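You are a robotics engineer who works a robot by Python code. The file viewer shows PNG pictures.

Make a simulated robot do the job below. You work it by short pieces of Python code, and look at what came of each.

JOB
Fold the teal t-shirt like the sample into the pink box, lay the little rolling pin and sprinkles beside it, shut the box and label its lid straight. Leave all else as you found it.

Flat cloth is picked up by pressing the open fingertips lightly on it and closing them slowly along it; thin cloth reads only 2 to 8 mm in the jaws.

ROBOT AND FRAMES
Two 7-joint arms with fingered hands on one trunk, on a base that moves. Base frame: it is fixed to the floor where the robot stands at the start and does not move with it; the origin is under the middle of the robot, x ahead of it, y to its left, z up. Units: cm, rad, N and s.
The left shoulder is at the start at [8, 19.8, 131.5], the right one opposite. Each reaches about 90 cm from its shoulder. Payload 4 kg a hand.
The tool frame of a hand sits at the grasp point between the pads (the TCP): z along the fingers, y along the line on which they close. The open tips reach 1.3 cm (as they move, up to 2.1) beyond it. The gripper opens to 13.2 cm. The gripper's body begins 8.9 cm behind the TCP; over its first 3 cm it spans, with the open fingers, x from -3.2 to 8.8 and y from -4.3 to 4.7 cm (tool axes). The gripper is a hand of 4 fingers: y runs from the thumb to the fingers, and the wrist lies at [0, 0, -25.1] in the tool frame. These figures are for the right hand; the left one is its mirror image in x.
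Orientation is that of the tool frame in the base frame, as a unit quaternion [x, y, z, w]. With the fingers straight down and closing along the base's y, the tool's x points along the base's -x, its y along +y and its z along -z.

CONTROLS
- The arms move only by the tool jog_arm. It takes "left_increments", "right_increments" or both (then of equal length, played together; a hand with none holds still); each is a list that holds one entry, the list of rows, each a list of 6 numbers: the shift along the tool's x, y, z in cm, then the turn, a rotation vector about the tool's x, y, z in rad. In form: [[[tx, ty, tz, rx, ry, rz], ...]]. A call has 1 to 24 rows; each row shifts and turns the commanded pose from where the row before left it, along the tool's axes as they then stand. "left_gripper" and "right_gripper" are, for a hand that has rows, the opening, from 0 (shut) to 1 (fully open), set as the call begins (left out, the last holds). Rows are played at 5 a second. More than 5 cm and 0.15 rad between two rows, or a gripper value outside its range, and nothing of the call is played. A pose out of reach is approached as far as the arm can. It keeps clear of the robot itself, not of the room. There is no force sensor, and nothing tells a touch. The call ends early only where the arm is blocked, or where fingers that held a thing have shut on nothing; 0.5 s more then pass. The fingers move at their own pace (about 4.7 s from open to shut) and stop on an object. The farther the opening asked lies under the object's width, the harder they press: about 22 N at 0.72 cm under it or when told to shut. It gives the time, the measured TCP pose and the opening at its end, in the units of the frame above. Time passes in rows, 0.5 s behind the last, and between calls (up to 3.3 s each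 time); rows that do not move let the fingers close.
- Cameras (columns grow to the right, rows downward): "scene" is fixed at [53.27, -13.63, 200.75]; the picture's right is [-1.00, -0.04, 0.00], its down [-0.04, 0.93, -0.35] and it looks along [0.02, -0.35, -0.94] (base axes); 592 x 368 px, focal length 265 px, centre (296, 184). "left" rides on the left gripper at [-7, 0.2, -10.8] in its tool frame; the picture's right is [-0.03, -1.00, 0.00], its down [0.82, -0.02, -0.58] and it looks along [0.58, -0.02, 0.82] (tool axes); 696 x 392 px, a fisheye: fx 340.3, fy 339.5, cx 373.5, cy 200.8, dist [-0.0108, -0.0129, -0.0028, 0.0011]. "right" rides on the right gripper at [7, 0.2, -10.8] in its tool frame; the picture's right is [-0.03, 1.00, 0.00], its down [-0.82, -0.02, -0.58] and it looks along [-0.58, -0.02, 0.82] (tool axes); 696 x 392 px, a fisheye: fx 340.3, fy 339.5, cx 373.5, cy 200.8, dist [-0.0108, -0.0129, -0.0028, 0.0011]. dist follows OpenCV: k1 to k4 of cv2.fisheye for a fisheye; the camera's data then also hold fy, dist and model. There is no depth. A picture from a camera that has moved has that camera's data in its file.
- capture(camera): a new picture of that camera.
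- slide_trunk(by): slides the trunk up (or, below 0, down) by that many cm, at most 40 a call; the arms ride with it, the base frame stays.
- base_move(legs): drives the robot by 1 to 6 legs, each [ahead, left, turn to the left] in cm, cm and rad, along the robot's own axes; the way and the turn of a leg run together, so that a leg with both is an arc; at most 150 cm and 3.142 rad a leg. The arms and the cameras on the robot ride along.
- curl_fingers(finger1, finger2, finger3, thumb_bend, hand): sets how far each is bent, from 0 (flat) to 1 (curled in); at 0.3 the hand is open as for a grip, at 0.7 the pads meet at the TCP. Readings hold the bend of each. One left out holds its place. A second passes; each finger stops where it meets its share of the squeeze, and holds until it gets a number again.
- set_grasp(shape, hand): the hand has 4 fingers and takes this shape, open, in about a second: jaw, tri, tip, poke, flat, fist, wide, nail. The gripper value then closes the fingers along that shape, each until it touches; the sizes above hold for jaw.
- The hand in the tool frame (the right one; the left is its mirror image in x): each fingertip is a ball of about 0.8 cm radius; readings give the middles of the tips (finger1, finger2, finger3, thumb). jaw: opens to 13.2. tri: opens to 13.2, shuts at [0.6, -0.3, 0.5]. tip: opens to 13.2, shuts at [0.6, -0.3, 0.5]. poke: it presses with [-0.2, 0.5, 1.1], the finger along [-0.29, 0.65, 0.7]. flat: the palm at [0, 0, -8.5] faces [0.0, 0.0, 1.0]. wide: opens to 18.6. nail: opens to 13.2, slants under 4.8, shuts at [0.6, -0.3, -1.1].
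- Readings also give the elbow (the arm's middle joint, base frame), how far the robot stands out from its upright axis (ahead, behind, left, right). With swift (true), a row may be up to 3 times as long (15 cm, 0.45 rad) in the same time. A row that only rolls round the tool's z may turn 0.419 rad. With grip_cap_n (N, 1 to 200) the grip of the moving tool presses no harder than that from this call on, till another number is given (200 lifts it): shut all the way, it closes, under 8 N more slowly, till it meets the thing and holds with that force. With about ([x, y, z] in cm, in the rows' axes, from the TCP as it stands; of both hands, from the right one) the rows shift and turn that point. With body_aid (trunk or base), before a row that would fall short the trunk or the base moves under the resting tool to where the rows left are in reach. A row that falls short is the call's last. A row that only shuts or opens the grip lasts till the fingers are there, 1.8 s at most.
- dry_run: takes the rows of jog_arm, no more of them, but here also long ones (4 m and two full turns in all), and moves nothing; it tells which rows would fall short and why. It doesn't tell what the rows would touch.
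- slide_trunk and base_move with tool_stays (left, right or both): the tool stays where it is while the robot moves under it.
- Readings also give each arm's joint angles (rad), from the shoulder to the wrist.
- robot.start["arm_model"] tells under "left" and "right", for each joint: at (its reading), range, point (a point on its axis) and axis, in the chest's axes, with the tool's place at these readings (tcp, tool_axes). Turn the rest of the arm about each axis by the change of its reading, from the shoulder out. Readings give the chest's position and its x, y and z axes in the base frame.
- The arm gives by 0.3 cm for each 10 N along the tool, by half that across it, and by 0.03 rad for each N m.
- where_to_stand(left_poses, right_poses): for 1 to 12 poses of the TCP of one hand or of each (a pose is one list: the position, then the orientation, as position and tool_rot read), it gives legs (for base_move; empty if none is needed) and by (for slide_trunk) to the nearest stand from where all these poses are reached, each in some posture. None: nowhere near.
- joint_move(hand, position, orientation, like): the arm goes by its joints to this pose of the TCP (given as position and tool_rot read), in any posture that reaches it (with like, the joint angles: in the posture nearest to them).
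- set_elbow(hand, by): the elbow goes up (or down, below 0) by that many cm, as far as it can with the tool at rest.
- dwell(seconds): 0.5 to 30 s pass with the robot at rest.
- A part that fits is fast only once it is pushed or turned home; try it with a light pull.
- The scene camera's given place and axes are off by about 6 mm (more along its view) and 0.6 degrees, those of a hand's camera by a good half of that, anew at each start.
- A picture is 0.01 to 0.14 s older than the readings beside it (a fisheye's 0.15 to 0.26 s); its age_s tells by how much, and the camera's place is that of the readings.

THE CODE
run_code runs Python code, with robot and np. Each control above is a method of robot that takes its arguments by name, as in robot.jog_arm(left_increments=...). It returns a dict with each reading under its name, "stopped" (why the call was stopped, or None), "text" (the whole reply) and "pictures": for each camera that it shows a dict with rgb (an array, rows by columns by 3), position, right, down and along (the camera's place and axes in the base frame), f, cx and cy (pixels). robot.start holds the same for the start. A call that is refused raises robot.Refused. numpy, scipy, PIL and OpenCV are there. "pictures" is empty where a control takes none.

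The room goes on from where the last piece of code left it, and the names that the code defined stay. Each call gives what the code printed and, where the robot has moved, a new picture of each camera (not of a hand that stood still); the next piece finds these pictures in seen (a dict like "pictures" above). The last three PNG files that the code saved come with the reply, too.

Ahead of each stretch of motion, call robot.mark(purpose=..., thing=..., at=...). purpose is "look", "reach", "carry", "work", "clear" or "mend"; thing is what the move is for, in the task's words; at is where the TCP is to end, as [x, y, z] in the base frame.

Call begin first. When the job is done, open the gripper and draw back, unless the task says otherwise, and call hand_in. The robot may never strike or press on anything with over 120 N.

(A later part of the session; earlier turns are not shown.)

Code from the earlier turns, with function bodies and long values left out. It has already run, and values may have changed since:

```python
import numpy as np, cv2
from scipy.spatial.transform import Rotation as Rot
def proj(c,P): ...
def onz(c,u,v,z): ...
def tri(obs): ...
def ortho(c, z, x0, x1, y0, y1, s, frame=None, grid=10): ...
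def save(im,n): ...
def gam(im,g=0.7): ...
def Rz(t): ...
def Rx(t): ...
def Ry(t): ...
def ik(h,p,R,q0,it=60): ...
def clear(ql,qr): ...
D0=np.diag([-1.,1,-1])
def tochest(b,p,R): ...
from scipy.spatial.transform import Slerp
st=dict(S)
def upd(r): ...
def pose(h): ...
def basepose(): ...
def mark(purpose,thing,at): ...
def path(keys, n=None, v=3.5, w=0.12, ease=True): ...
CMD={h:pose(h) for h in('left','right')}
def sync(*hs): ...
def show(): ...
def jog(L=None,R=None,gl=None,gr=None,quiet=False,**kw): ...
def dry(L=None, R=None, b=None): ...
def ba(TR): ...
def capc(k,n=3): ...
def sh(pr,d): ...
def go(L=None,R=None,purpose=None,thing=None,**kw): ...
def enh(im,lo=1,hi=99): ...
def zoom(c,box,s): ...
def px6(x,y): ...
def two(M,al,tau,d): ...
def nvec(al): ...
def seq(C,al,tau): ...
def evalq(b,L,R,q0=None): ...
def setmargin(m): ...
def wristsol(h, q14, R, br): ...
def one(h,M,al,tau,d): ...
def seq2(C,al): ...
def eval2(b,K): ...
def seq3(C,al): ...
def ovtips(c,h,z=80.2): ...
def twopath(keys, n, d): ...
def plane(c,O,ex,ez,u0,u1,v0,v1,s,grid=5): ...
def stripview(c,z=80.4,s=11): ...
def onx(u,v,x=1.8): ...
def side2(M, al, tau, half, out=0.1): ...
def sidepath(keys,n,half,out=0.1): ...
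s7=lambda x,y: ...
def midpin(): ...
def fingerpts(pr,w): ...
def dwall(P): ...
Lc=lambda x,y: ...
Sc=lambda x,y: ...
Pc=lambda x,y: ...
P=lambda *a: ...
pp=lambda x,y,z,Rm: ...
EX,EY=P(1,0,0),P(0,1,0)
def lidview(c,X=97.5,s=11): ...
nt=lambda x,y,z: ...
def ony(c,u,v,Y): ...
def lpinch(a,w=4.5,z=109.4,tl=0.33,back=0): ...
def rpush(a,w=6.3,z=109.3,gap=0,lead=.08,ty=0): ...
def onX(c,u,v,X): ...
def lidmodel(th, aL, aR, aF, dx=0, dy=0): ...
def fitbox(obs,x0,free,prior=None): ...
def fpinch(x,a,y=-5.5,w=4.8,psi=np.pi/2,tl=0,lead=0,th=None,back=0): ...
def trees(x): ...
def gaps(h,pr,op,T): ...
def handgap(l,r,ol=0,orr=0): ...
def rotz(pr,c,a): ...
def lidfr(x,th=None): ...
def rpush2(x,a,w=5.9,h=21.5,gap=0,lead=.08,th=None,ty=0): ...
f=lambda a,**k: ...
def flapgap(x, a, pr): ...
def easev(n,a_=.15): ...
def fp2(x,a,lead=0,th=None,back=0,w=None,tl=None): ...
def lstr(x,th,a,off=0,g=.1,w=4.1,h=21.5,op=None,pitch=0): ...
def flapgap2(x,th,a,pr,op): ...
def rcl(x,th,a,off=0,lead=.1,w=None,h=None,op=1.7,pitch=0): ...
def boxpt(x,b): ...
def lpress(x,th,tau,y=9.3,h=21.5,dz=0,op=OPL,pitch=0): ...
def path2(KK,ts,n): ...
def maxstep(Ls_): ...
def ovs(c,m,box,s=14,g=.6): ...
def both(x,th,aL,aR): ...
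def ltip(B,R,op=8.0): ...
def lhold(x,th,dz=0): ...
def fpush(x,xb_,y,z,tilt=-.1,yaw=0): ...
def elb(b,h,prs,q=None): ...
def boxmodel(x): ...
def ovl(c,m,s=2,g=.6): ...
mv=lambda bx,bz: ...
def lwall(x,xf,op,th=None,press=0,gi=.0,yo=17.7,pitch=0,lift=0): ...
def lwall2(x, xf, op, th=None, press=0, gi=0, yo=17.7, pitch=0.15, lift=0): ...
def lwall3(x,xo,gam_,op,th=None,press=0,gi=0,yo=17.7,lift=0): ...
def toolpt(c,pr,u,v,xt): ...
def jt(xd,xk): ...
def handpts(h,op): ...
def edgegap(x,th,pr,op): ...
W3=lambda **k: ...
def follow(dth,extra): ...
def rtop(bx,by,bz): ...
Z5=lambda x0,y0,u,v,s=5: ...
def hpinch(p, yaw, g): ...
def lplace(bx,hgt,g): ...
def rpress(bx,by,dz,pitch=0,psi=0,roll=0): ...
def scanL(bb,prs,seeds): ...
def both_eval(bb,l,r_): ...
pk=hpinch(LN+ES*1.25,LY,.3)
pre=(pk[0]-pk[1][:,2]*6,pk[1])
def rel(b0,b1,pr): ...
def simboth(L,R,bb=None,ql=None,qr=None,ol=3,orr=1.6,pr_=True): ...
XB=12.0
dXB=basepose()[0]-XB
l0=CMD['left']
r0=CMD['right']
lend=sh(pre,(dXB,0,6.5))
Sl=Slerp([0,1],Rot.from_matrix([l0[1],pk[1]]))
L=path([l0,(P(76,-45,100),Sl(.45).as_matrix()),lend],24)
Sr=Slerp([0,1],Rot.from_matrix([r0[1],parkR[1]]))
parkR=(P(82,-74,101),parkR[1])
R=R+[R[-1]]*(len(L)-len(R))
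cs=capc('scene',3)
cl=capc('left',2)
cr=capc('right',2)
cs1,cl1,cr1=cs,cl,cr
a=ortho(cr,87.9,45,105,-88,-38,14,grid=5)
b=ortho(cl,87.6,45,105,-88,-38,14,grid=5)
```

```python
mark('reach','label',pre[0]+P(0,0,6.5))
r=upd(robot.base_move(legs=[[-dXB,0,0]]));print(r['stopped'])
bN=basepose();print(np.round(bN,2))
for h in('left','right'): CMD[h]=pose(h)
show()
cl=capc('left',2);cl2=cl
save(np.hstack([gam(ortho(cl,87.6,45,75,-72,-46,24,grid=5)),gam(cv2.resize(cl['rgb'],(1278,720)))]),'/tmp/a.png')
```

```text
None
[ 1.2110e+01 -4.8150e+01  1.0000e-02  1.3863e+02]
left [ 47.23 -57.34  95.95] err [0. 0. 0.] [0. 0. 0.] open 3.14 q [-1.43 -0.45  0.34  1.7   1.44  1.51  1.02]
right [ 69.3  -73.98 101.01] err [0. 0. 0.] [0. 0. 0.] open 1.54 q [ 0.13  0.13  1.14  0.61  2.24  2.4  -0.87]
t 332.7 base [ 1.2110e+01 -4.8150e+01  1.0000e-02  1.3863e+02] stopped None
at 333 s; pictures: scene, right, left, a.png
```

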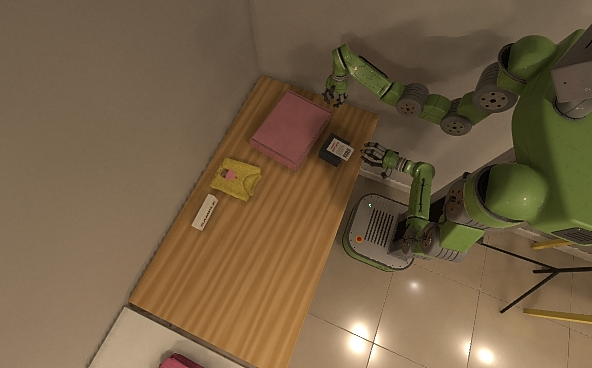

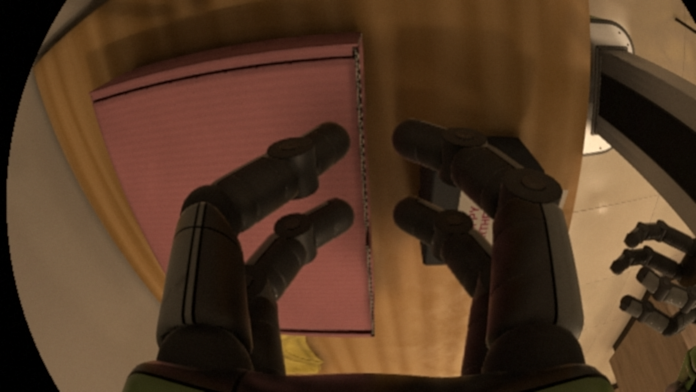

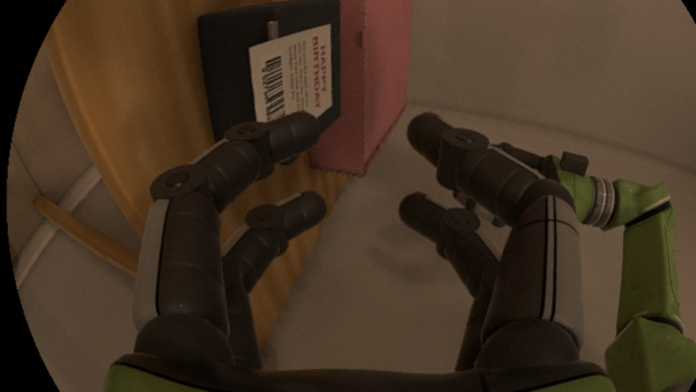

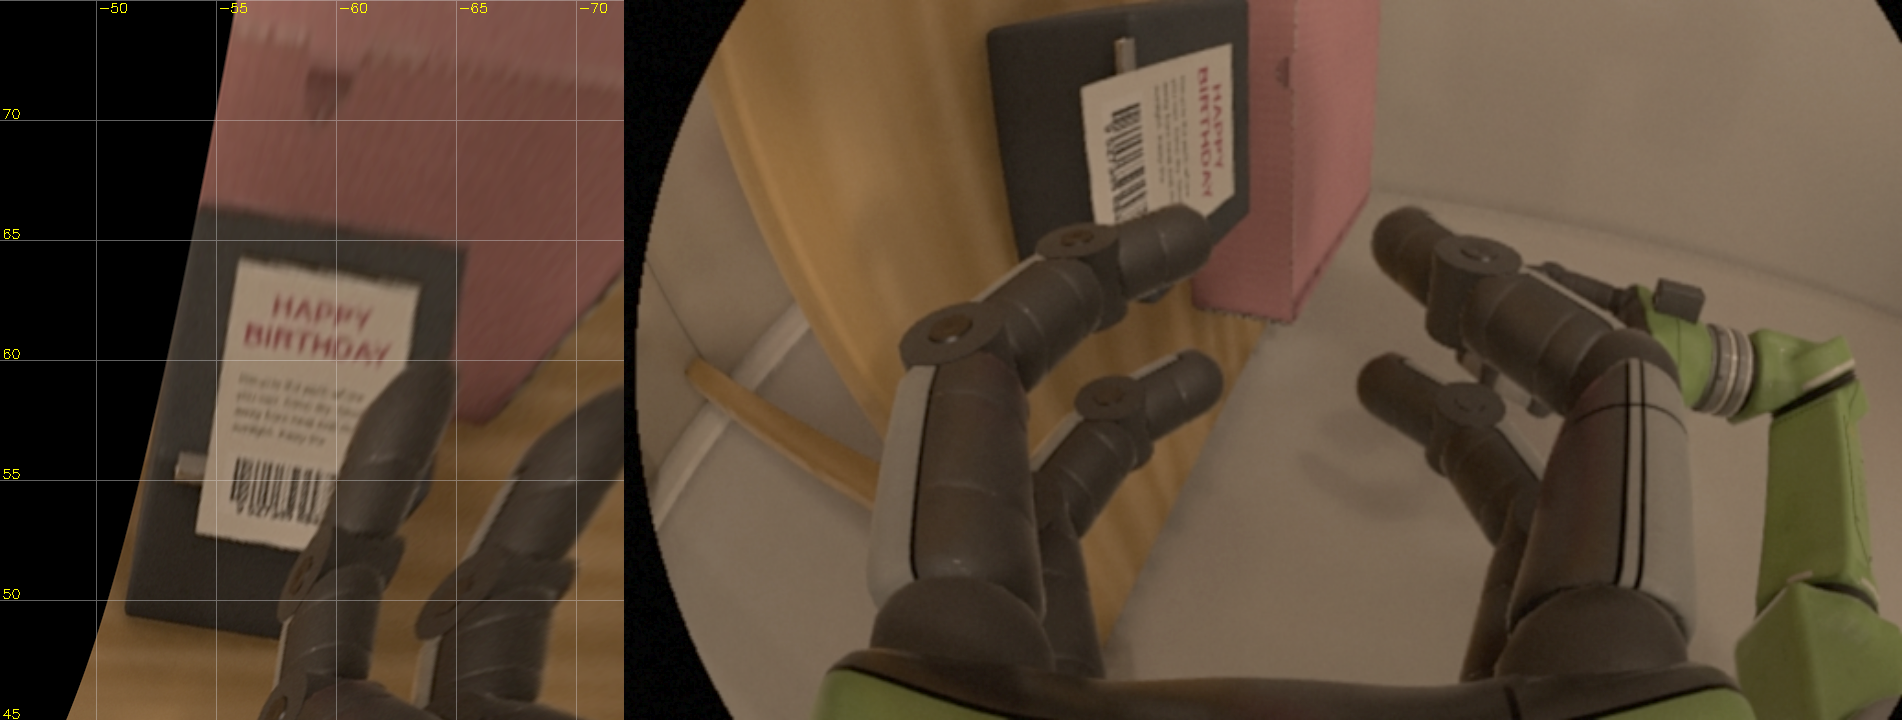

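```python
nl=tri([(cl1,66.6,203.9),(cl2,248.7,47.7)]);fl=tri([(cl1,242.4,90.8),(cl2,330.4,23.7)])
print(nl,fl,np.linalg.norm(fl[0]-nl[0]),np.arctan2(*(fl[0]-nl[0])[1::-1]))
# lip near-left top corner
print(tri([(cl1,(881-750+.5)/2.6-.5+50,(158+.5)/2.6-.5+80),(cl2,(1121-624+.5)/1.836-.5,(39+.5)/1.837-.5)]))
print(onz(cl2,(1234-624+.5)/1.836-.5,(192+.5)/1.837-.5,87.6))
print('pk',pk[0],pk[0]+pk[1][:,2]*.5)
save(zoom(cl2,(230,0,350,150),6),'/tmp/a.png')
```

```text
(array([ 52.88, -54.18,  87.58]), [np.float64(0.01), np.float64(0.01)]) (array([ 63.81, -55.94,  87.82]), [np.float64(0.07), np.float64(0.07)]) 11.073396046380713 -0.15965422721141018
(array([ 55.33, -53.3 ,  87.65]), [np.float64(0.01), np.float64(0.01)])
[ 63.06900953 -63.38688059  87.6       ]
pk [ 53.0613287  -58.12990364  87.6477601 ] [ 53.53219182 -58.21024585  87.5       ]
at 333 s; pictures: a.png
```

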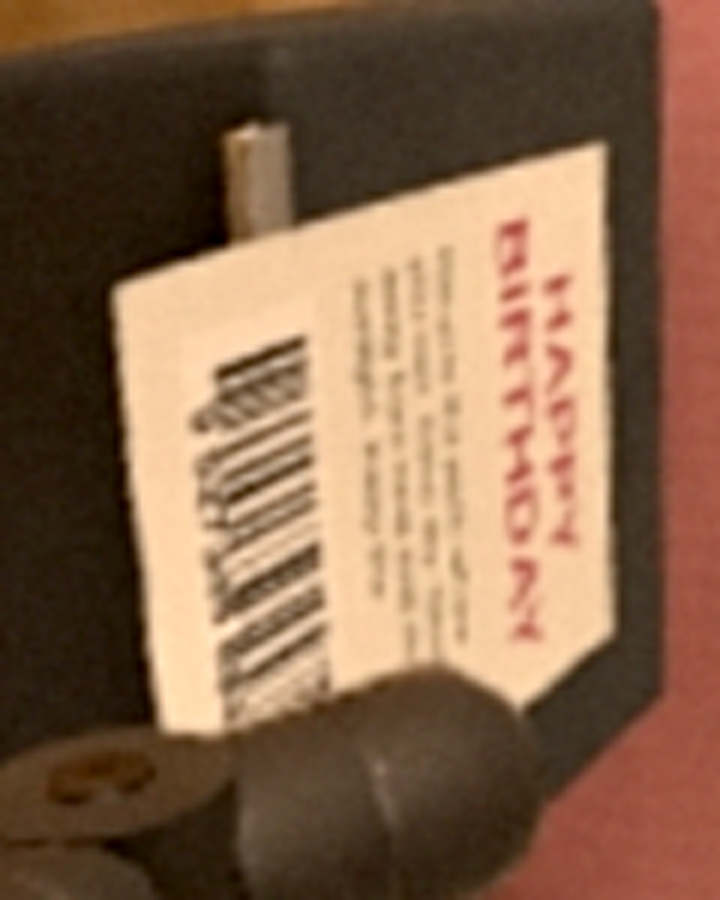

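```python
LN=P(52.26,-57.95,87.6);LY=-0.165;ES=Rz(LY)@EX
pk=hpinch(LN+ES*1.3+P(0,0,.15),LY,.2)
l0=CMD['left']
L=path([l0,(pk[0]-ES*5+P(0,0,2.5),pk[1]),(pk[0]-ES*2.8+P(0,0,.5),pk[1]),pk],11)
print(maxstep([l0]+L))
for p in L: print(p[0].round(1),end=' ')
r=go(L,None,'reach','label')
cl=capc('left',2);cl3=cl;cr=capc('right',1)
print({k:v for k,v in st.items() if 'left_finger' in k})
save(gam(cv2.resize(cl['rgb'],None,fx=2,fy=2,interpolation=cv2.INTER_CUBIC)),'/tmp/a.png')
```

```text
(0.02193262436985485, np.float64(1.4198905006348688))
[ 47.2 -57.3  95.6] [ 47.3 -57.3  94.6] [ 47.4 -57.3  93.2] [ 47.7 -57.3  92. ] [ 48.  -57.3  90.8] [ 48.5 -57.3  89.8] [ 49.5 -57.5  88.8] [ 50.6 -57.7  88.3] [ 51.8 -57.9  88. ] [ 52.7 -58.   87.9] [ 53.1 -58.1  87.8] every row is in reach
left [ 53.2  -58.12  87.83] err [ 0.14 -0.04 -0.02] [0.    0.004 0.002] open 3.14 q [-1.24 -0.22  0.16  1.34  1.3   1.22  1.46]
right [ 69.45 -73.99 100.95] err [ 0.14 -0.01 -0.06] [0. 0. 0.] open 1.54 q [ 0.13  0.13  1.14  0.61  2.23  2.4  -0.87]
t 335.4 base [ 1.2140e+01 -4.8150e+01  1.0000e-02  1.3863e+02] stopped None
{'left_fingertips': [[-1.8, 2.48, 0.5], [1.73, 2.32, 0.62], [1.8, -2.38, 0.5], [-1.86, -2.42, 0.46]]}
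at 335 s; pictures: scene, left, a.png
```

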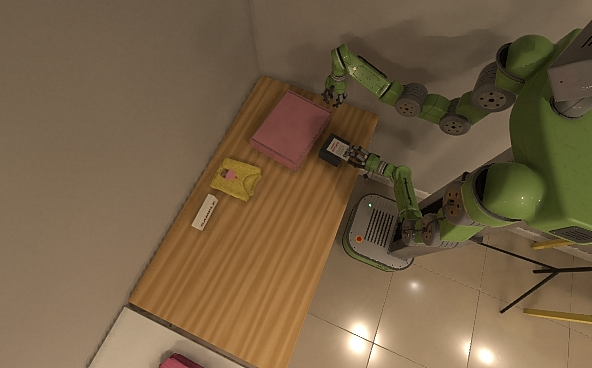

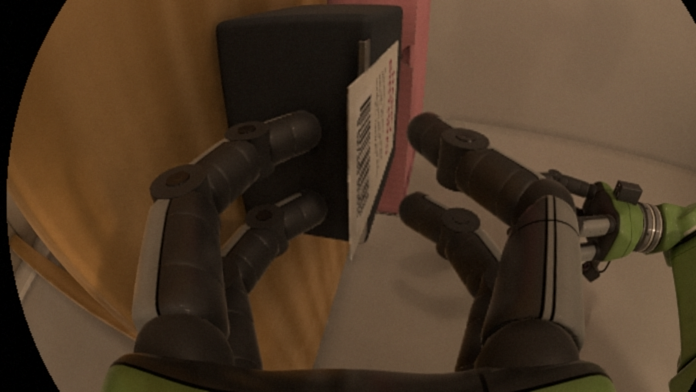

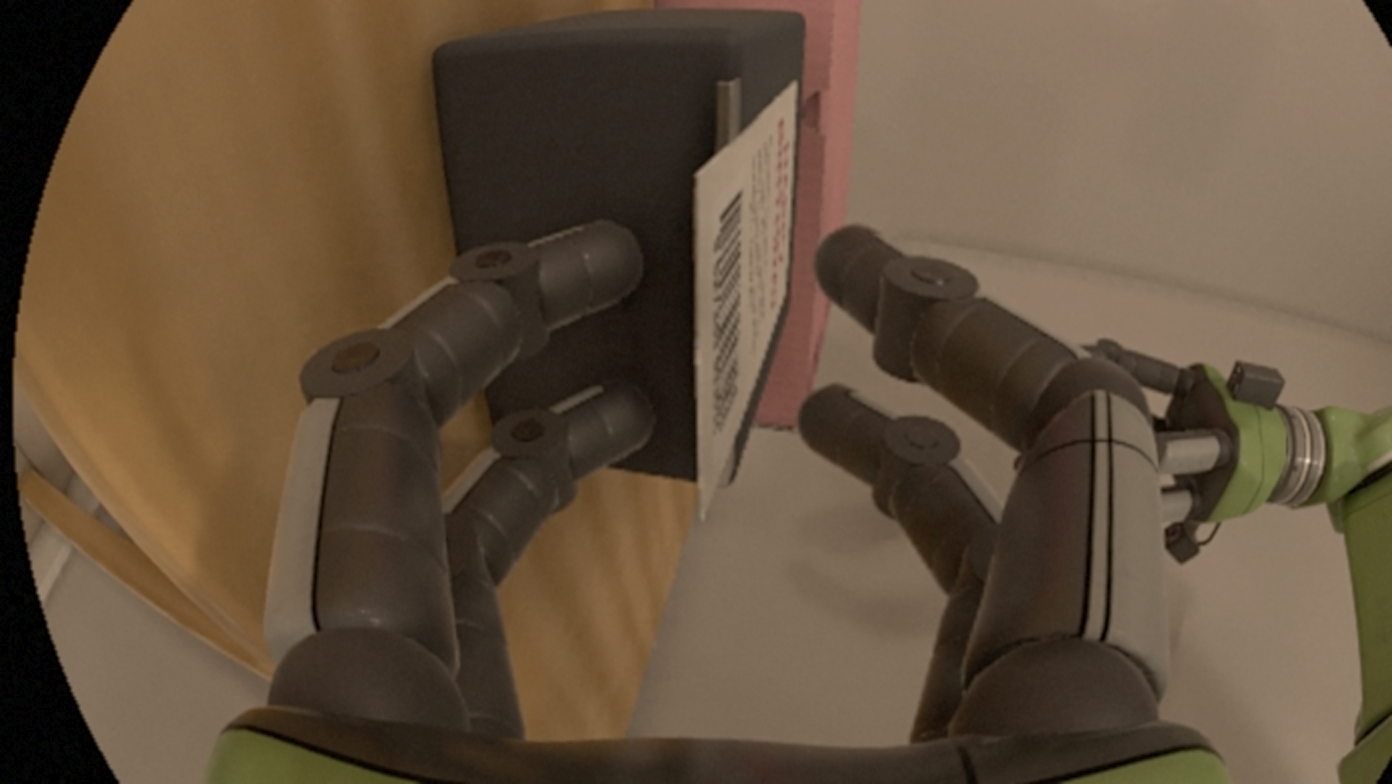

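```python
pl=pose('left')
t=tri([(cl2,248.7,47.7),(cl3,347.3,87),(cl1,66.6,203.9)]);print(t,(pl[1].T@(t[0]-pl[0])).round(2))
xl=(pl[1].T@(t[0]-pl[0]))[0]
print(toolpt(cl3,pl,347.3,87,xl),toolpt(cl3,pl,351,259.5,xl+7.6))
```

```text
(array([ 52.9 , -54.17,  87.55]), [np.float64(0.01), np.float64(0.03), np.float64(0.03)]) [-3.85  0.46 -0.86]
[-3.85  0.48 -0.78] [ 3.75  0.45 -0.71]
at 335 s; pictures: none, as the robot has not moved
```

```python
mark('reach','label',pk[0])
r=jog([CMD['left']]*2,None,gl=0,grip_cap_n=14)
print(r['text'])
cl=capc('left',2);cl4=cl
save(gam(cv2.resize(cl['rgb'],None,fx=2,fy=2,interpolation=cv2.INTER_CUBIC)),'/tmp/a.png')
```

```text
left [ 53.29 -58.12  87.85] err [ 0.23 -0.04  0.  ] [0.    0.004 0.002] open 0.0 q [-1.24 -0.22  0.16  1.34  1.3   1.22  1.46]
right [ 69.49 -73.99 100.93] err [ 0.18 -0.01 -0.08] [0. 0. 0.] open 1.54 q [ 0.13  0.13  1.14  0.61  2.23  2.4  -0.87]
t 337.3 base [ 1.2150e+01 -4.8140e+01  1.0000e-02  1.3863e+02] stopped None
time: 337.3
left_position: [30.27, -72.81, 87.85]
left_tool_rot: [-0.392, 0.669, -0.545, 0.319]
left_opening: 0.0
left_shape: jaw
left_bend: [0.71, 0.71, 0.71, 0.71]
left_fingertips: [[-1.8, 0.47, 0.36], [1.82, 0.54, 0.48], [1.79, -0.6, 0.5], [-1.91, -0.6, 0.44]]
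left_joint angles: [-1.241, -0.223, 0.155, 1.344, 1.299, 1.216, 1.461]
left_elbow: [8.9, -32.5, 105.3]
right_position: [40.09, -93.25, 100.93]
right_tool_rot: [-0.511, 0.86, 0.0, 0.001]
right_opening: 1.54
right_shape: jaw
right_bend: [0.65, 0.65, 0.65, 0.65]
right_fingertips: [[1.8, 1.6, 0.47], [-1.82, 1.59, 0.65], [-1.77, -1.58, 0.63], [1.77, -1.64, 0.59]]
right_joint angles: [0.126, 0.126, 1.141, 0.614, 2.234, 2.398, -0.874]
right_elbow: [12.9, -79.6, 120.4]
left joints allow a turn about the tool's z of: [4.712, -1.571]
trunk travel left (down, up): [-79.6, 4.4]
robot x, y, heading: [-5.0, -49.4, -0.342]
stands out: [63.0, 28.0, 30.0, 36.0]
chest position: [-5.01, -49.88, 138.63]
chest axes: [[0.9431, -0.3325, -0.0021], [0.3325, 0.9431, 0.0006], [0.0018, -0.0013, 1.0]]
at 337 s; pictures: scene, left, a.png
```

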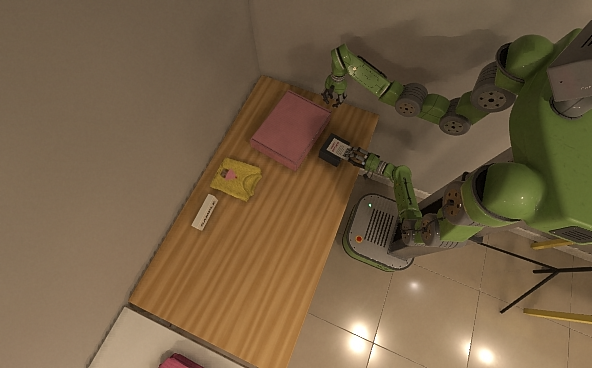

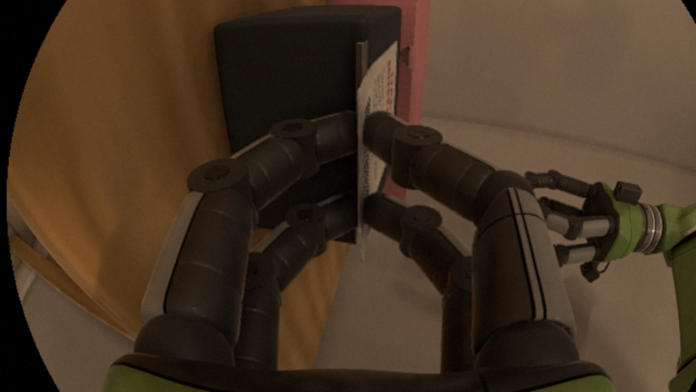

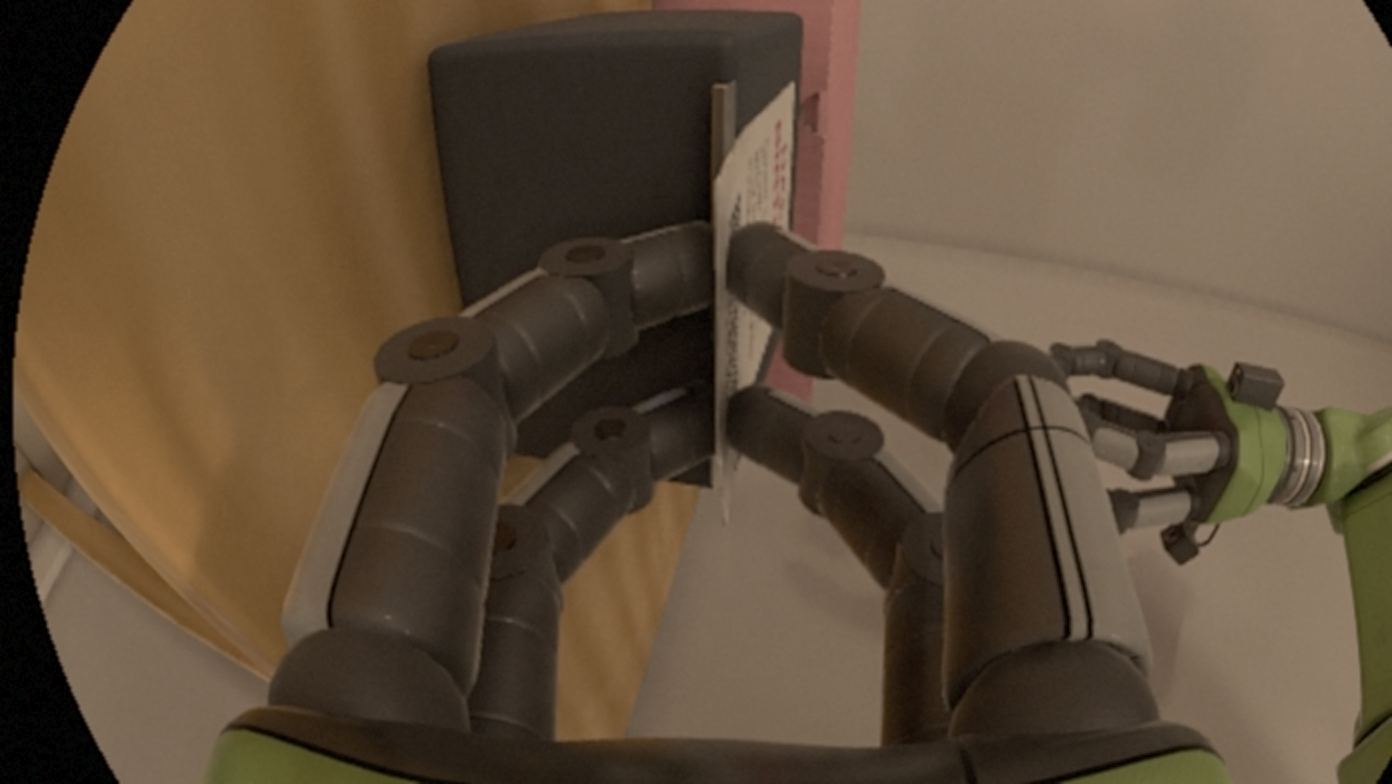

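```python
p0=LN+ES*1.3+P(0,0,.15)
def pl_(x,z,g): return hpinch(p0+ES*x+P(0,0,z),LY,g)
L=path([CMD['left'],pl_(.3,1.3,.33),pl_(1.4,4,.55)],7)
r=go(L,None,'work','label')
cl=capc('left',2);cl5=cl;cr=capc('right',2)
save(np.vstack([gam(cl['rgb']),gam(cr['rgb'])]),'/tmp/a.png')
```

```text
every row is in reach
left [ 54.68 -58.36  92.03] err [ 0.18 -0.04  0.02] [0.    0.001 0.004] open 0.0 q [-1.1  -0.35  0.41  1.59  1.9   1.28  0.77]
right [ 69.46 -73.99 100.95] err [ 0.15 -0.01 -0.06] [0. 0. 0.] open 1.54 q [ 0.13  0.13  1.14  0.61  2.23  2.4  -0.87]
t 339.3 base [ 1.2140e+01 -4.8150e+01  1.0000e-02  1.3863e+02] stopped None
at 339 s; pictures: scene, left, a.png
```

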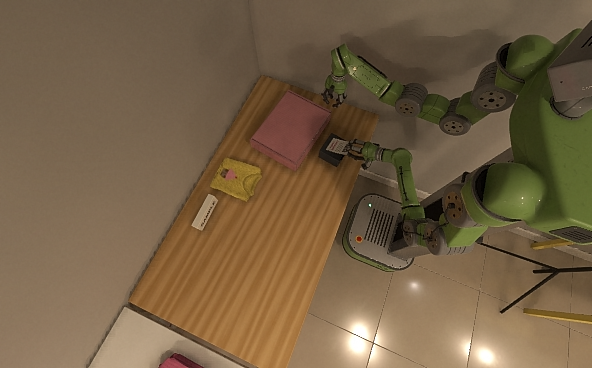

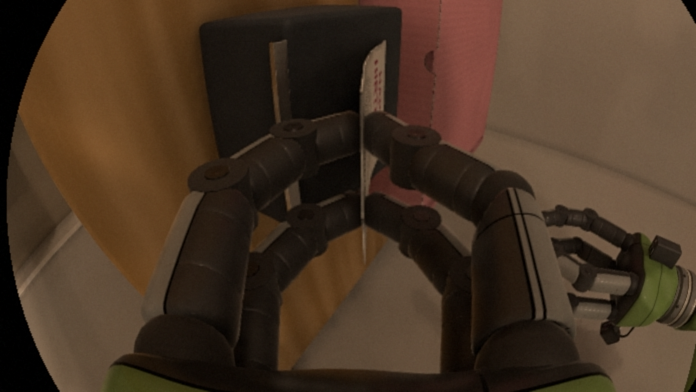

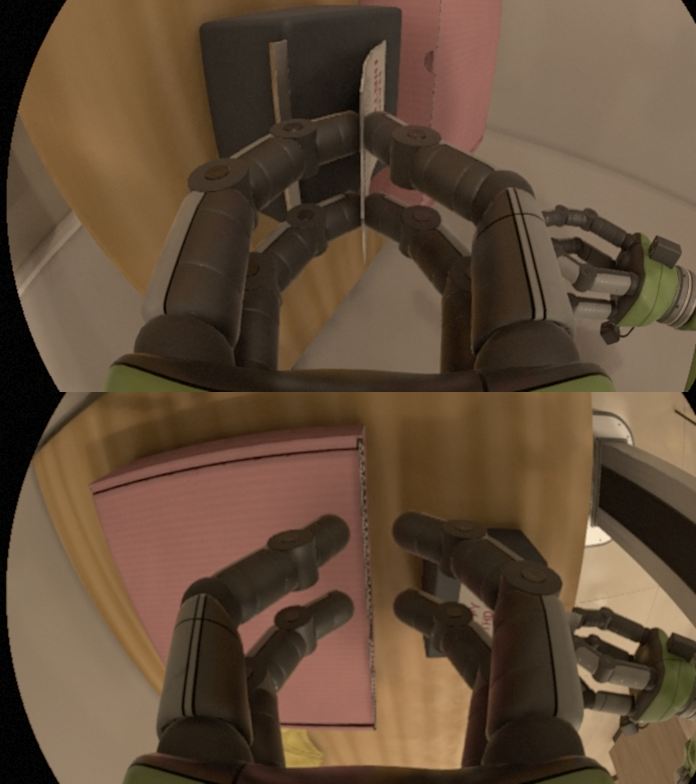

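```python
L=path([CMD['left'],pl_(2.7,7.2,.62),pl_(3.8,10.5,.6)],9)
r=go(L,None,'work','label')
cl=capc('left',2);cl6=cl;cr=capc('right',2);cs=capc('scene',2)
save(np.vstack([gam(cl['rgb']),gam(cr['rgb'])]),'/tmp/a.png')
save(zoom(cs,(300,110,400,190),9),'/tmp/b.png')
```

```text
every row is in reach
left [ 57.   -58.75  98.5 ] err [ 0.12 -0.03 -0.03] [-0.001  0.002  0.003] open 0.0 q [-1.02 -0.35  0.56  1.67  2.01  1.44  0.46]
right [ 69.46 -74.   100.95] err [ 0.16 -0.02 -0.06] [0. 0. 0.] open 1.54 q [ 0.13  0.13  1.14  0.61  2.23  2.4  -0.87]
t 341.8 base [ 1.2140e+01 -4.8150e+01  1.0000e-02  1.3863e+02] stopped None
at 342 s; pictures: scene, left, a.png, b.png
```

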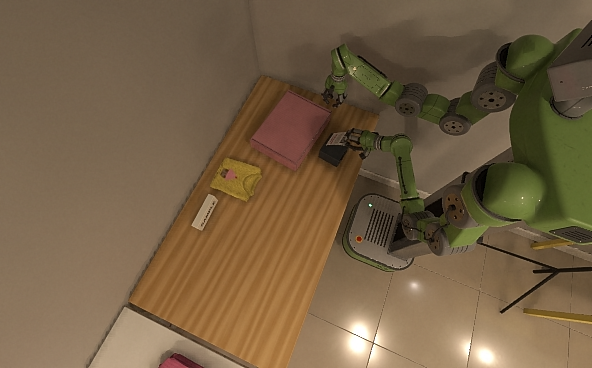

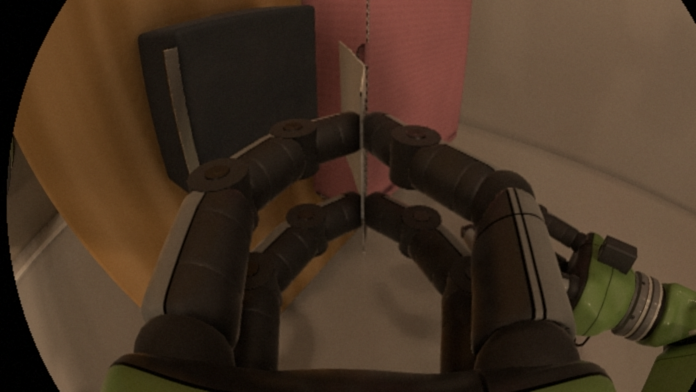

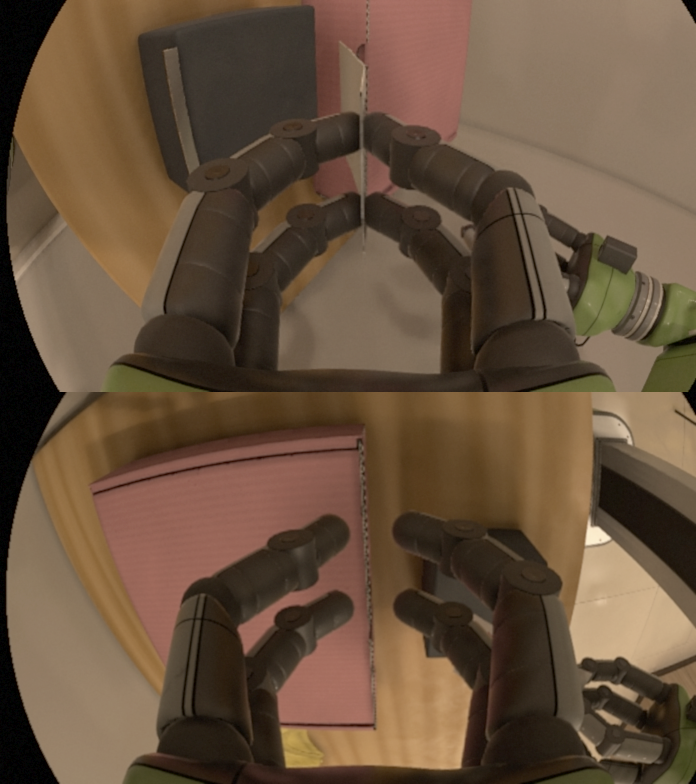

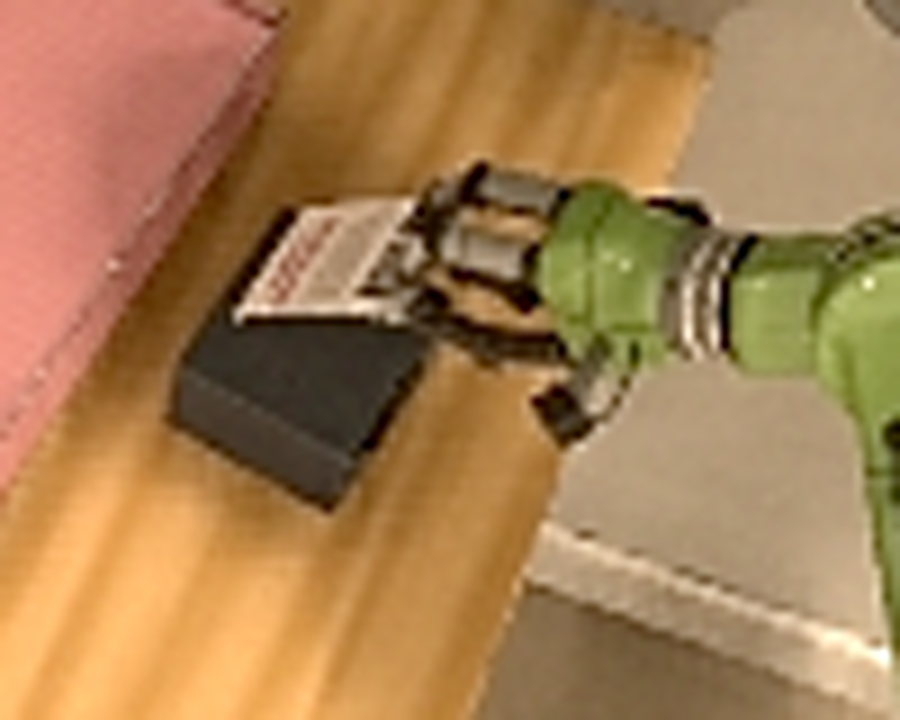

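```python
cl=capc('left',4);cl6=cl
save(np.hstack([zoom(cl,(320,25,400,145),7),zoom(cl,(320,145,400,265),7),zoom(cl4,(320,145,400,265),7)]),'/tmp/a.png')
pl=pose('left')
print(toolpt(cl,pl,339,41,-3.85),toolpt(cl,pl,364,93,-3.85),toolpt(cl,pl,365,250,3.75))
```

```text
[-3.85  1.7   9.55] [-3.85 -0.03 -1.35] [ 3.75 -0.12 -0.08]
at 342 s; pictures: a.png
```

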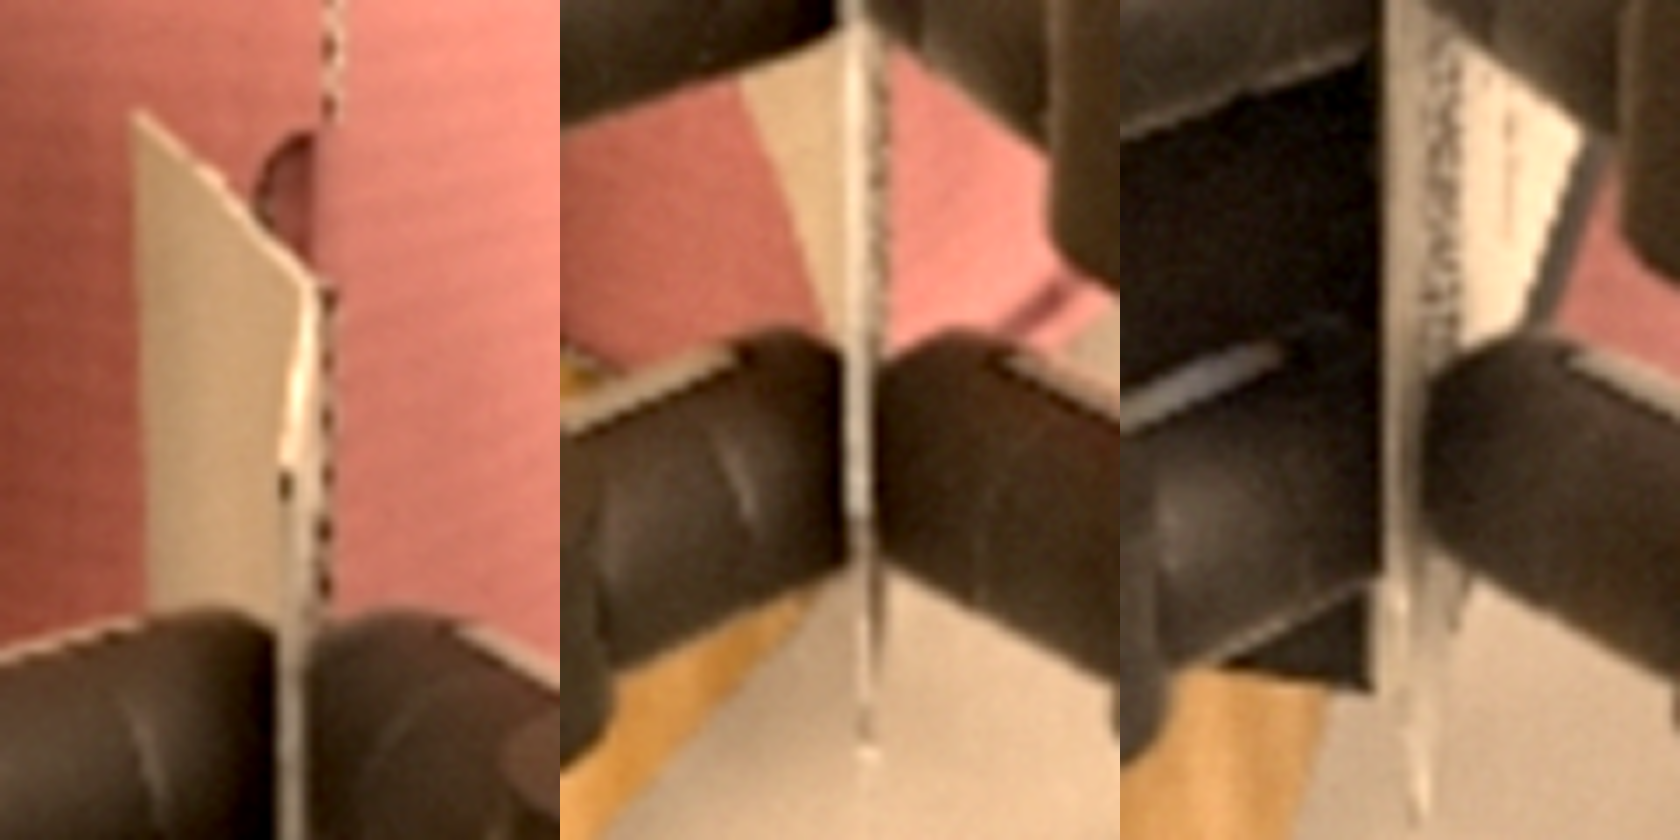

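```python
from scipy.ndimage import map_coordinates
def edgefit(c,z,p_a,p_b,half=1.0,mode='dark',n=30,ch=None):
    # find line near segment a-b on plane z ; returns points
    a=np.array(p_a,float);b=np.array(p_b,float);e=(b-a)/np.linalg.norm(b-a);nn=np.array([-e[1],e[0]])
    img=c['rgb'].astype(float);img=img.mean(2) if ch is None else img@np.array(ch,float)
    s=np.linspace(-half,half,81);out=[]
    for t in np.linspace(0,1,n):
        q=a+(b-a)*t;pts=q+s[:,None]*nn
        v=0
        for dt in(-.15,0,.15):
            uv=proj(c,np.c_[pts+e*dt,np.full(len(s),z)]);v=v+map_coordinates(img,[uv[:,1],uv[:,0]],order=1)
        v=np.convolve(v,np.ones(5)/5,'same')
        g={'dark':-v,'up':np.gradient(v),'down':-np.gradient(v)}[mode];k=np.argmax(g[4:-4])+4
        out.append(pts[k])
    out=np.array(out);keep=np.ones(len(out),bool)
    for _ in range(4):
        m=out[keep].mean(0);d=np.linalg.svd(out[keep]-m)[2][0];d*=np.sign(d@e);res=(out-m)@np.array([-d[1],d[0]])
        keep=np.abs(res)<max(.04,2.5*np.median(np.abs(res)))
    return m.round(2),round(float(np.arctan2(d[1],d[0])),4),round(float(res[keep].std()),3),int(keep.sum())
print('right seam cr1',edgefit(cr1,87.9,(71,-77.1),(94.5,-80.6)))
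print('left seam cr1',edgefit(cr1,87.9,(77,-44),(97,-46.6)))
print('right seam scene',edgefit(cs1,87.9,(71,-77.3),(94.5,-80.8)))
print('left seam scene',edgefit(cs1,87.9,(77,-43.6),(99,-47.1)))
print('hinge scene',edgefit(cs1,88,(100.2,-48.5),(96,-79),mode='up',ch=(1,-2,1)),edgefit(cs1,88,(100.2,-48.5),(96,-79),mode='down',ch=(1,-2,1)))
crN=capc('right',3)
print('right seam crN',edgefit(crN,87.9,(71,-77.1),(94.5,-80.6)))
print('front seam crN',edgefit(crN,87.9,(70.3,-76),(75,-46),half=.7))
save(gam(ortho(crN,87.9,65,103,-86,-40,20,grid=5)),'/tmp/a.png')
```

```text
right seam cr1 (array([ 82.77, -78.73]), -0.1475, 0.007, 30)
left seam cr1 (array([ 86.97, -45.26]), -0.1299, 0.013, 18)
right seam scene (array([ 82.42, -78.89]), -0.1552, 0.052, 26)
left seam scene (array([ 88.01, -45.37]), -0.1508, 0.068, 29)
hinge scene (array([ 97.28, -63.14]), -1.7076, 0.0, 29) (array([ 98.29, -64.07]), -1.7214, 0.091, 27)
right seam crN (array([ 82.77, -78.74]), -0.1468, 0.01, 30)
front seam crN (array([ 72.25, -60.59]), 1.4135, 0.148, 29)
at 342 s; pictures: a.png
```

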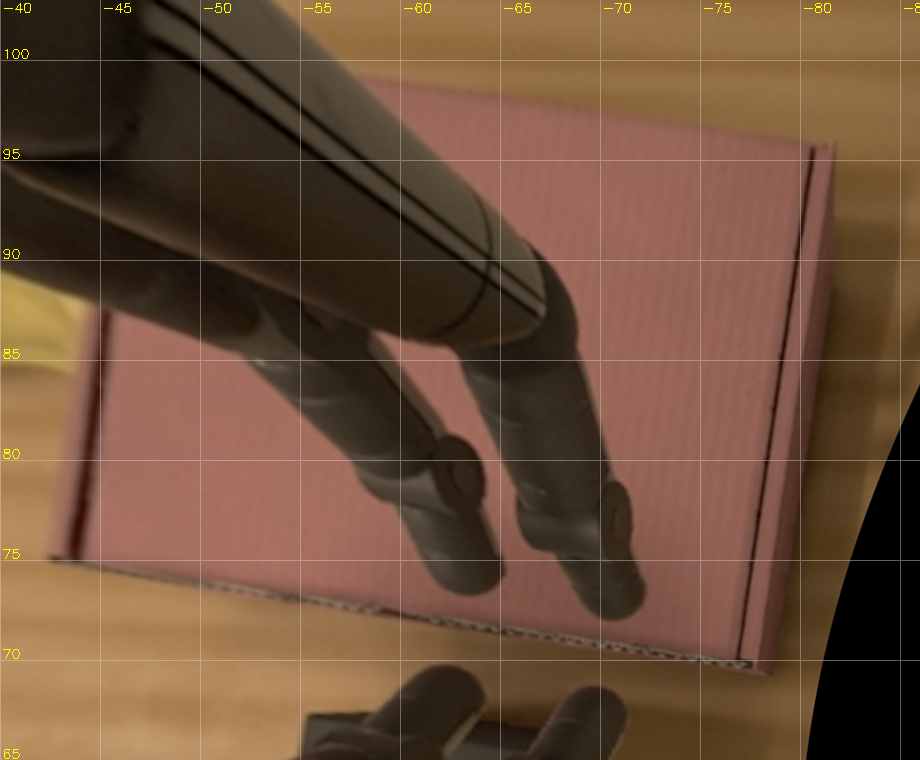

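```python
YB=-0.151;CB=P(85.38,-62.1,87.95);RB=Rz(YB)
def LP(u,v,h): return CB+RB@P(u,v,h)
def lp(u,h,g,v=0,dy=0): return hpinch(LP(u,v,h),YB+dy,g)
def rp(u,h,v=0,pitch=0,roll=0,psi=np.pi/2):
    R=RB@Ry(pitch)@Rx(roll)@Rz(psi)@D0;return (LP(u,v,h+.8)-R[:,2]*.55,R)
def farpt(pr,dr=1.7,ln=10.9,x=0): return RB.T@(pr[0]+pr[1]@P(x,dr,ln)-CB)
for g in(.2,.3,.4,.5,.6): print(g,farpt(lp(0,0,g)).round(2))
ql0=np.array(st['left_joint angles']);qr0=np.array(st['right_joint angles'])
lh=lp(-4.3,6.2,.3);ll=lp(-4.5,2.8,.62)
for bb in[(24,-48.15,.006,138.6),(25,-48.15,.006,138.6),(25,-51,.006,138.6),(26,-51,.006,138.6)]:
    print(bb)
    for l,r_ in[(lh,rp(4,12,1)),(lh,rp(6,10,0)),(ll,rp(6.2,0)),(ll,rp(6.2,0,roll=.15)),(ll,rp(4,0))]:
        ql,e1=ik('left',*tochest(bb,*l),ql0,100);qr,e2=ik('right',*tochest(bb,*r_),qr0,100)
        print('  ',round(e1,2),round(e2,2),round(clear(ql,qr),1),handgap(l,r_,0,1.6),ql.round(2),qr.round(2))
```

```text
0.2 [ 9.85 -0.   -3.73]
0.3 [ 9.43 -0.   -4.7 ]
0.4 [ 8.92 -0.   -5.62]
0.5 [ 8.31  0.   -6.48]
0.6 [ 7.62 -0.   -7.28]
(24, -48.15, 0.006, 138.6)
   0.0 0.01 4.3 6.6 [-0.87  0.03  0.23  1.26  1.74  0.87  1.07] [-0.1   0.64  0.65  0.47  2.37  2.2  -0.52]
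   0.0 0.0 4.9 7.1 [-0.87  0.03  0.23  1.26  1.74  0.87  1.07] [-0.07  0.78  0.47  0.43  2.45  2.06 -0.47]
   0.0 0.01 4.1 4.5 [-0.82  0.05  0.35  1.21  2.17  1.06  0.6 ] [-0.07  1.04 -0.    0.3   2.67  1.6  -0.25]
   0.0 0.01 4.1 4.5 [-0.82  0.05  0.35  1.21  2.17  1.06  0.6 ] [-0.01  0.91  0.13  0.36  2.8   1.65 -0.36]
   0.0 0.0 1.9 2.3 [-0.82  0.05  0.35  1.21  2.17  1.06  0.6 ] [-0.08  0.73  0.3   0.44  2.59  1.79 -0.32]
(25, -48.15, 0.006, 138.6)
   0.0 0.0 4.3 6.6 [-0.89  0.01  0.24  1.28  1.73  0.89  1.07] [-0.1   0.58  0.72  0.49  2.34  2.24 -0.54]
   0.0 0.02 4.9 7.1 [-0.89  0.01  0.24  1.28  1.73  0.89  1.07] [-0.08  0.69  0.55  0.46  2.42  2.11 -0.49]
   0.0 0.01 4.1 4.5 [-0.83  0.03  0.36  1.24  2.16  1.08  0.61] [-0.07  0.86  0.18  0.38  2.62  1.71 -0.29]
   0.0 0.0 4.1 4.5 [-0.83  0.03  0.36  1.24  2.16  1.08  0.61] [-0.01  0.78  0.24  0.43  2.76  1.72 -0.38]
   0.0 0.01 1.9 2.3 [-0.83  0.03  0.36  1.24  2.16  1.08  0.61] [-0.08  0.64  0.38  0.49  2.56  1.84 -0.34]
(25, -51, 0.006, 138.6)
   0.0 0.0 4.3 6.6 [-0.84 -0.07  0.25  1.36  1.78  0.85  1.03] [-0.15  0.6   0.69  0.49  2.35  2.23 -0.49]
   0.0 0.0 4.9 7.1 [-0.84 -0.07  0.25  1.36  1.78  0.85  1.03] [-0.12  0.72  0.52  0.45  2.43  2.1  -0.44]
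   0.0 0.01 4.1 4.5 [-0.78 -0.05  0.38  1.31  2.2   1.06  0.55] [-0.12  0.9   0.14  0.36  2.63  1.69 -0.23]
   0.0 0.0 4.1 4.5 [-0.78 -0.05  0.38  1.31  2.2   1.06  0.55] [-0.06  0.8   0.23  0.43  2.77  1.71 -0.33]
   0.0 0.01 1.9 2.3 [-0.78 -0.05  0.38  1.31  2.2   1.06  0.55] [-0.13  0.67  0.35  0.48  2.57  1.82 -0.28]
(26, -51, 0.006, 138.6)
   0.0 0.0 4.3 6.6 [-0.86 -0.09  0.26  1.38  1.77  0.87  1.03] [-0.15  0.54  0.75  0.51  2.33  2.26 -0.51]
   0.0 0.01 4.9 7.1 [-0.86 -0.09  0.26  1.38  1.77  0.87  1.03] [-0.13  0.64  0.6   0.48  2.4   2.14 -0.46]
   0.0 0.0 4.1 4.5 [-0.8  -0.07  0.38  1.34  2.19  1.08  0.56] [-0.12  0.78  0.26  0.42  2.6   1.76 -0.26]
   0.0 0.0 4.1 4.5 [-0.8  -0.07  0.38  1.34  2.19  1.08  0.56] [-0.06  0.7   0.31  0.49  2.74  1.77 -0.34]
   0.0 0.0 1.9 2.3 [-0.8  -0.07  0.38  1.34  2.19  1.08  0.56] [-0.14  0.59  0.42  0.53  2.55  1.87 -0.3 ]
at 342 s; pictures: none, as the robot has not moved
```

```python
mark('carry','label',CMD['left'][0]+P(13.5,0,0))
r=upd(robot.base_move(legs=[[13.5,0,0]]));print(r['stopped'])
sync();show()
l0,r0=CMD['left'],CMD['right']
lh=lp(-4.2,6.4,.3);rh=rp(4.5,11,1.5)
L=path([l0,(P(76,-60,97),lp(0,0,.42)[1]),lh],10);R=path([r0,rh],10)
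simboth(L,R,ol=0);print([farpt(l)[2].round(1) for l in L]);dry(L,R)
```

```text
None
left [ 70.32 -58.35  98.43] err [0. 0. 0.] [0. 0. 0.] open 0.0 q [-1.02 -0.36  0.56  1.67  2.01  1.43  0.46]
right [ 82.85 -73.64 100.91] err [0. 0. 0.] [0. 0. 0.] open 1.54 q [ 0.13  0.12  1.14  0.62  2.23  2.4  -0.88]
t 343.9 base [ 2.5050e+01 -4.8450e+01  1.0000e-02  1.3863e+02] stopped None
0 [ 70.7 -58.4  98.4] [ 83.1 -73.3 100.9] 0.01 0.0 cl 5.4 zmin 96.2 [-1.   -0.33  0.55  1.65  2.02  1.4   0.47] [ 0.6   2.25  2.38 -0.85]
1 [ 71.7 -58.8  98.2] [ 83.7 -72.1 100.8] 0.0 0.0 cl 5.4 zmin 96.0 [-0.99 -0.31  0.52  1.62  2.01  1.35  0.51] [ 0.59  2.26  2.37 -0.82]
2 [ 73.1 -59.2  97.9] [ 84.7 -70.6 100.8] 0.0 0.0 cl 5.5 zmin 95.6 [-0.98 -0.27  0.49  1.58  1.99  1.27  0.57] [ 0.58  2.27  2.35 -0.78]
3 [ 74.4 -59.5  97.5] [ 85.6 -69.  100.7] 0.0 0.0 cl 5.9 zmin 95.1 [-0.96 -0.23  0.45  1.54  1.97  1.2   0.64] [ 0.57  2.28  2.33 -0.73]
4 [ 75.8 -59.9  97.1] [ 86.5 -67.5 100.6] 0.0 0.0 cl 6.5 zmin 94.4 [-0.95 -0.19  0.41  1.5   1.93  1.12  0.72] [ 0.56  2.3   2.31 -0.69]
5 [ 77.1 -60.3  96.6] [ 87.4 -65.9 100.5] 0.0 0.0 cl 5.4 zmin 93.8 [-0.93 -0.15  0.38  1.45  1.9   1.06  0.79] [ 0.54  2.31  2.29 -0.64]
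6 [ 78.3 -60.7  96. ] [ 88.3 -64.4 100.5] 0.0 0.0 cl 4.5 zmin 93.0 [-0.92 -0.1   0.34  1.4   1.86  1.    0.87] [ 0.53  2.33  2.26 -0.6 ]
7 [ 79.5 -61.   95.3] [ 89.2 -62.8 100.4] 0.0 0.0 cl 4.0 zmin 92.1 [-0.9  -0.05  0.3   1.34  1.81  0.94  0.96] [ 0.51  2.35  2.23 -0.55]
8 [ 80.5 -61.3  94.7] [ 89.8 -61.7 100.3] 0.0 0.0 cl 3.9 zmin 91.4 [-0.89 -0.01  0.26  1.3   1.76  0.9   1.03] [ 0.49  2.37  2.2  -0.51]
9 [ 80.8 -61.4  94.5] [ 90.1 -61.3 100.3] 0.01 0.01 cl 4.0 zmin 91.2 [-0.89  0.    0.25  1.29  1.74  0.89  1.06] [ 0.48  2.37  2.19 -0.5 ]
[np.float64(2.9), np.float64(3.0), np.float64(3.1), np.float64(3.1), np.float64(3.1), np.float64(2.9), np.float64(2.6), np.float64(2.2), np.float64(1.8), np.float64(1.7)]
every row is in reach
at 344 s; pictures: scene, right, left
```

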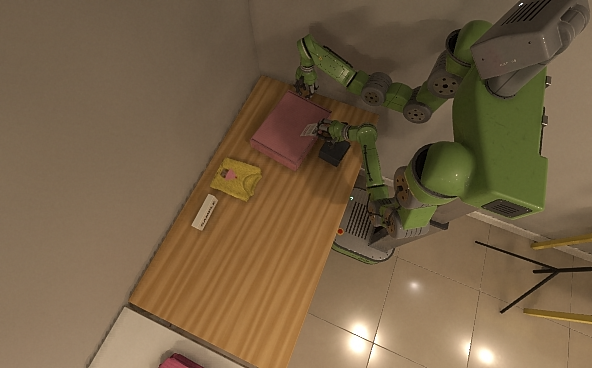

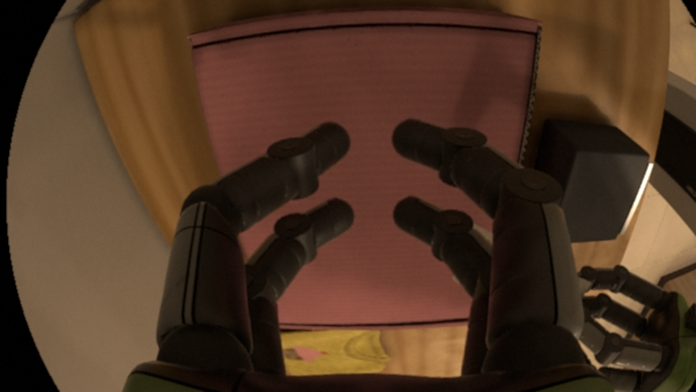

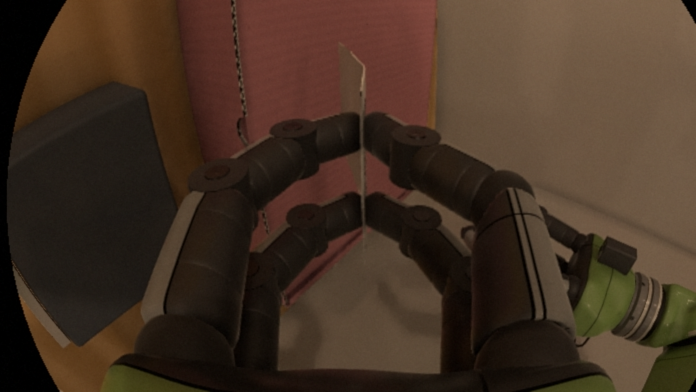

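```python
cl=capc('left',4);cl7=cl
save(np.hstack([zoom(c_,(325,25,385,270),4.5) for c_ in(cl4,cl5,cl6,cl7)]),'/tmp/a.png')
print(st['left_fingertips'],st['left_bend'])
```

```text
[[-1.75, 0.59, 0.48], [1.84, 0.54, 0.32], [1.79, -0.6, 0.5], [-1.88, -0.51, 0.39]] [0.71, 0.71, 0.71, 0.71]
at 344 s; pictures: a.png
```

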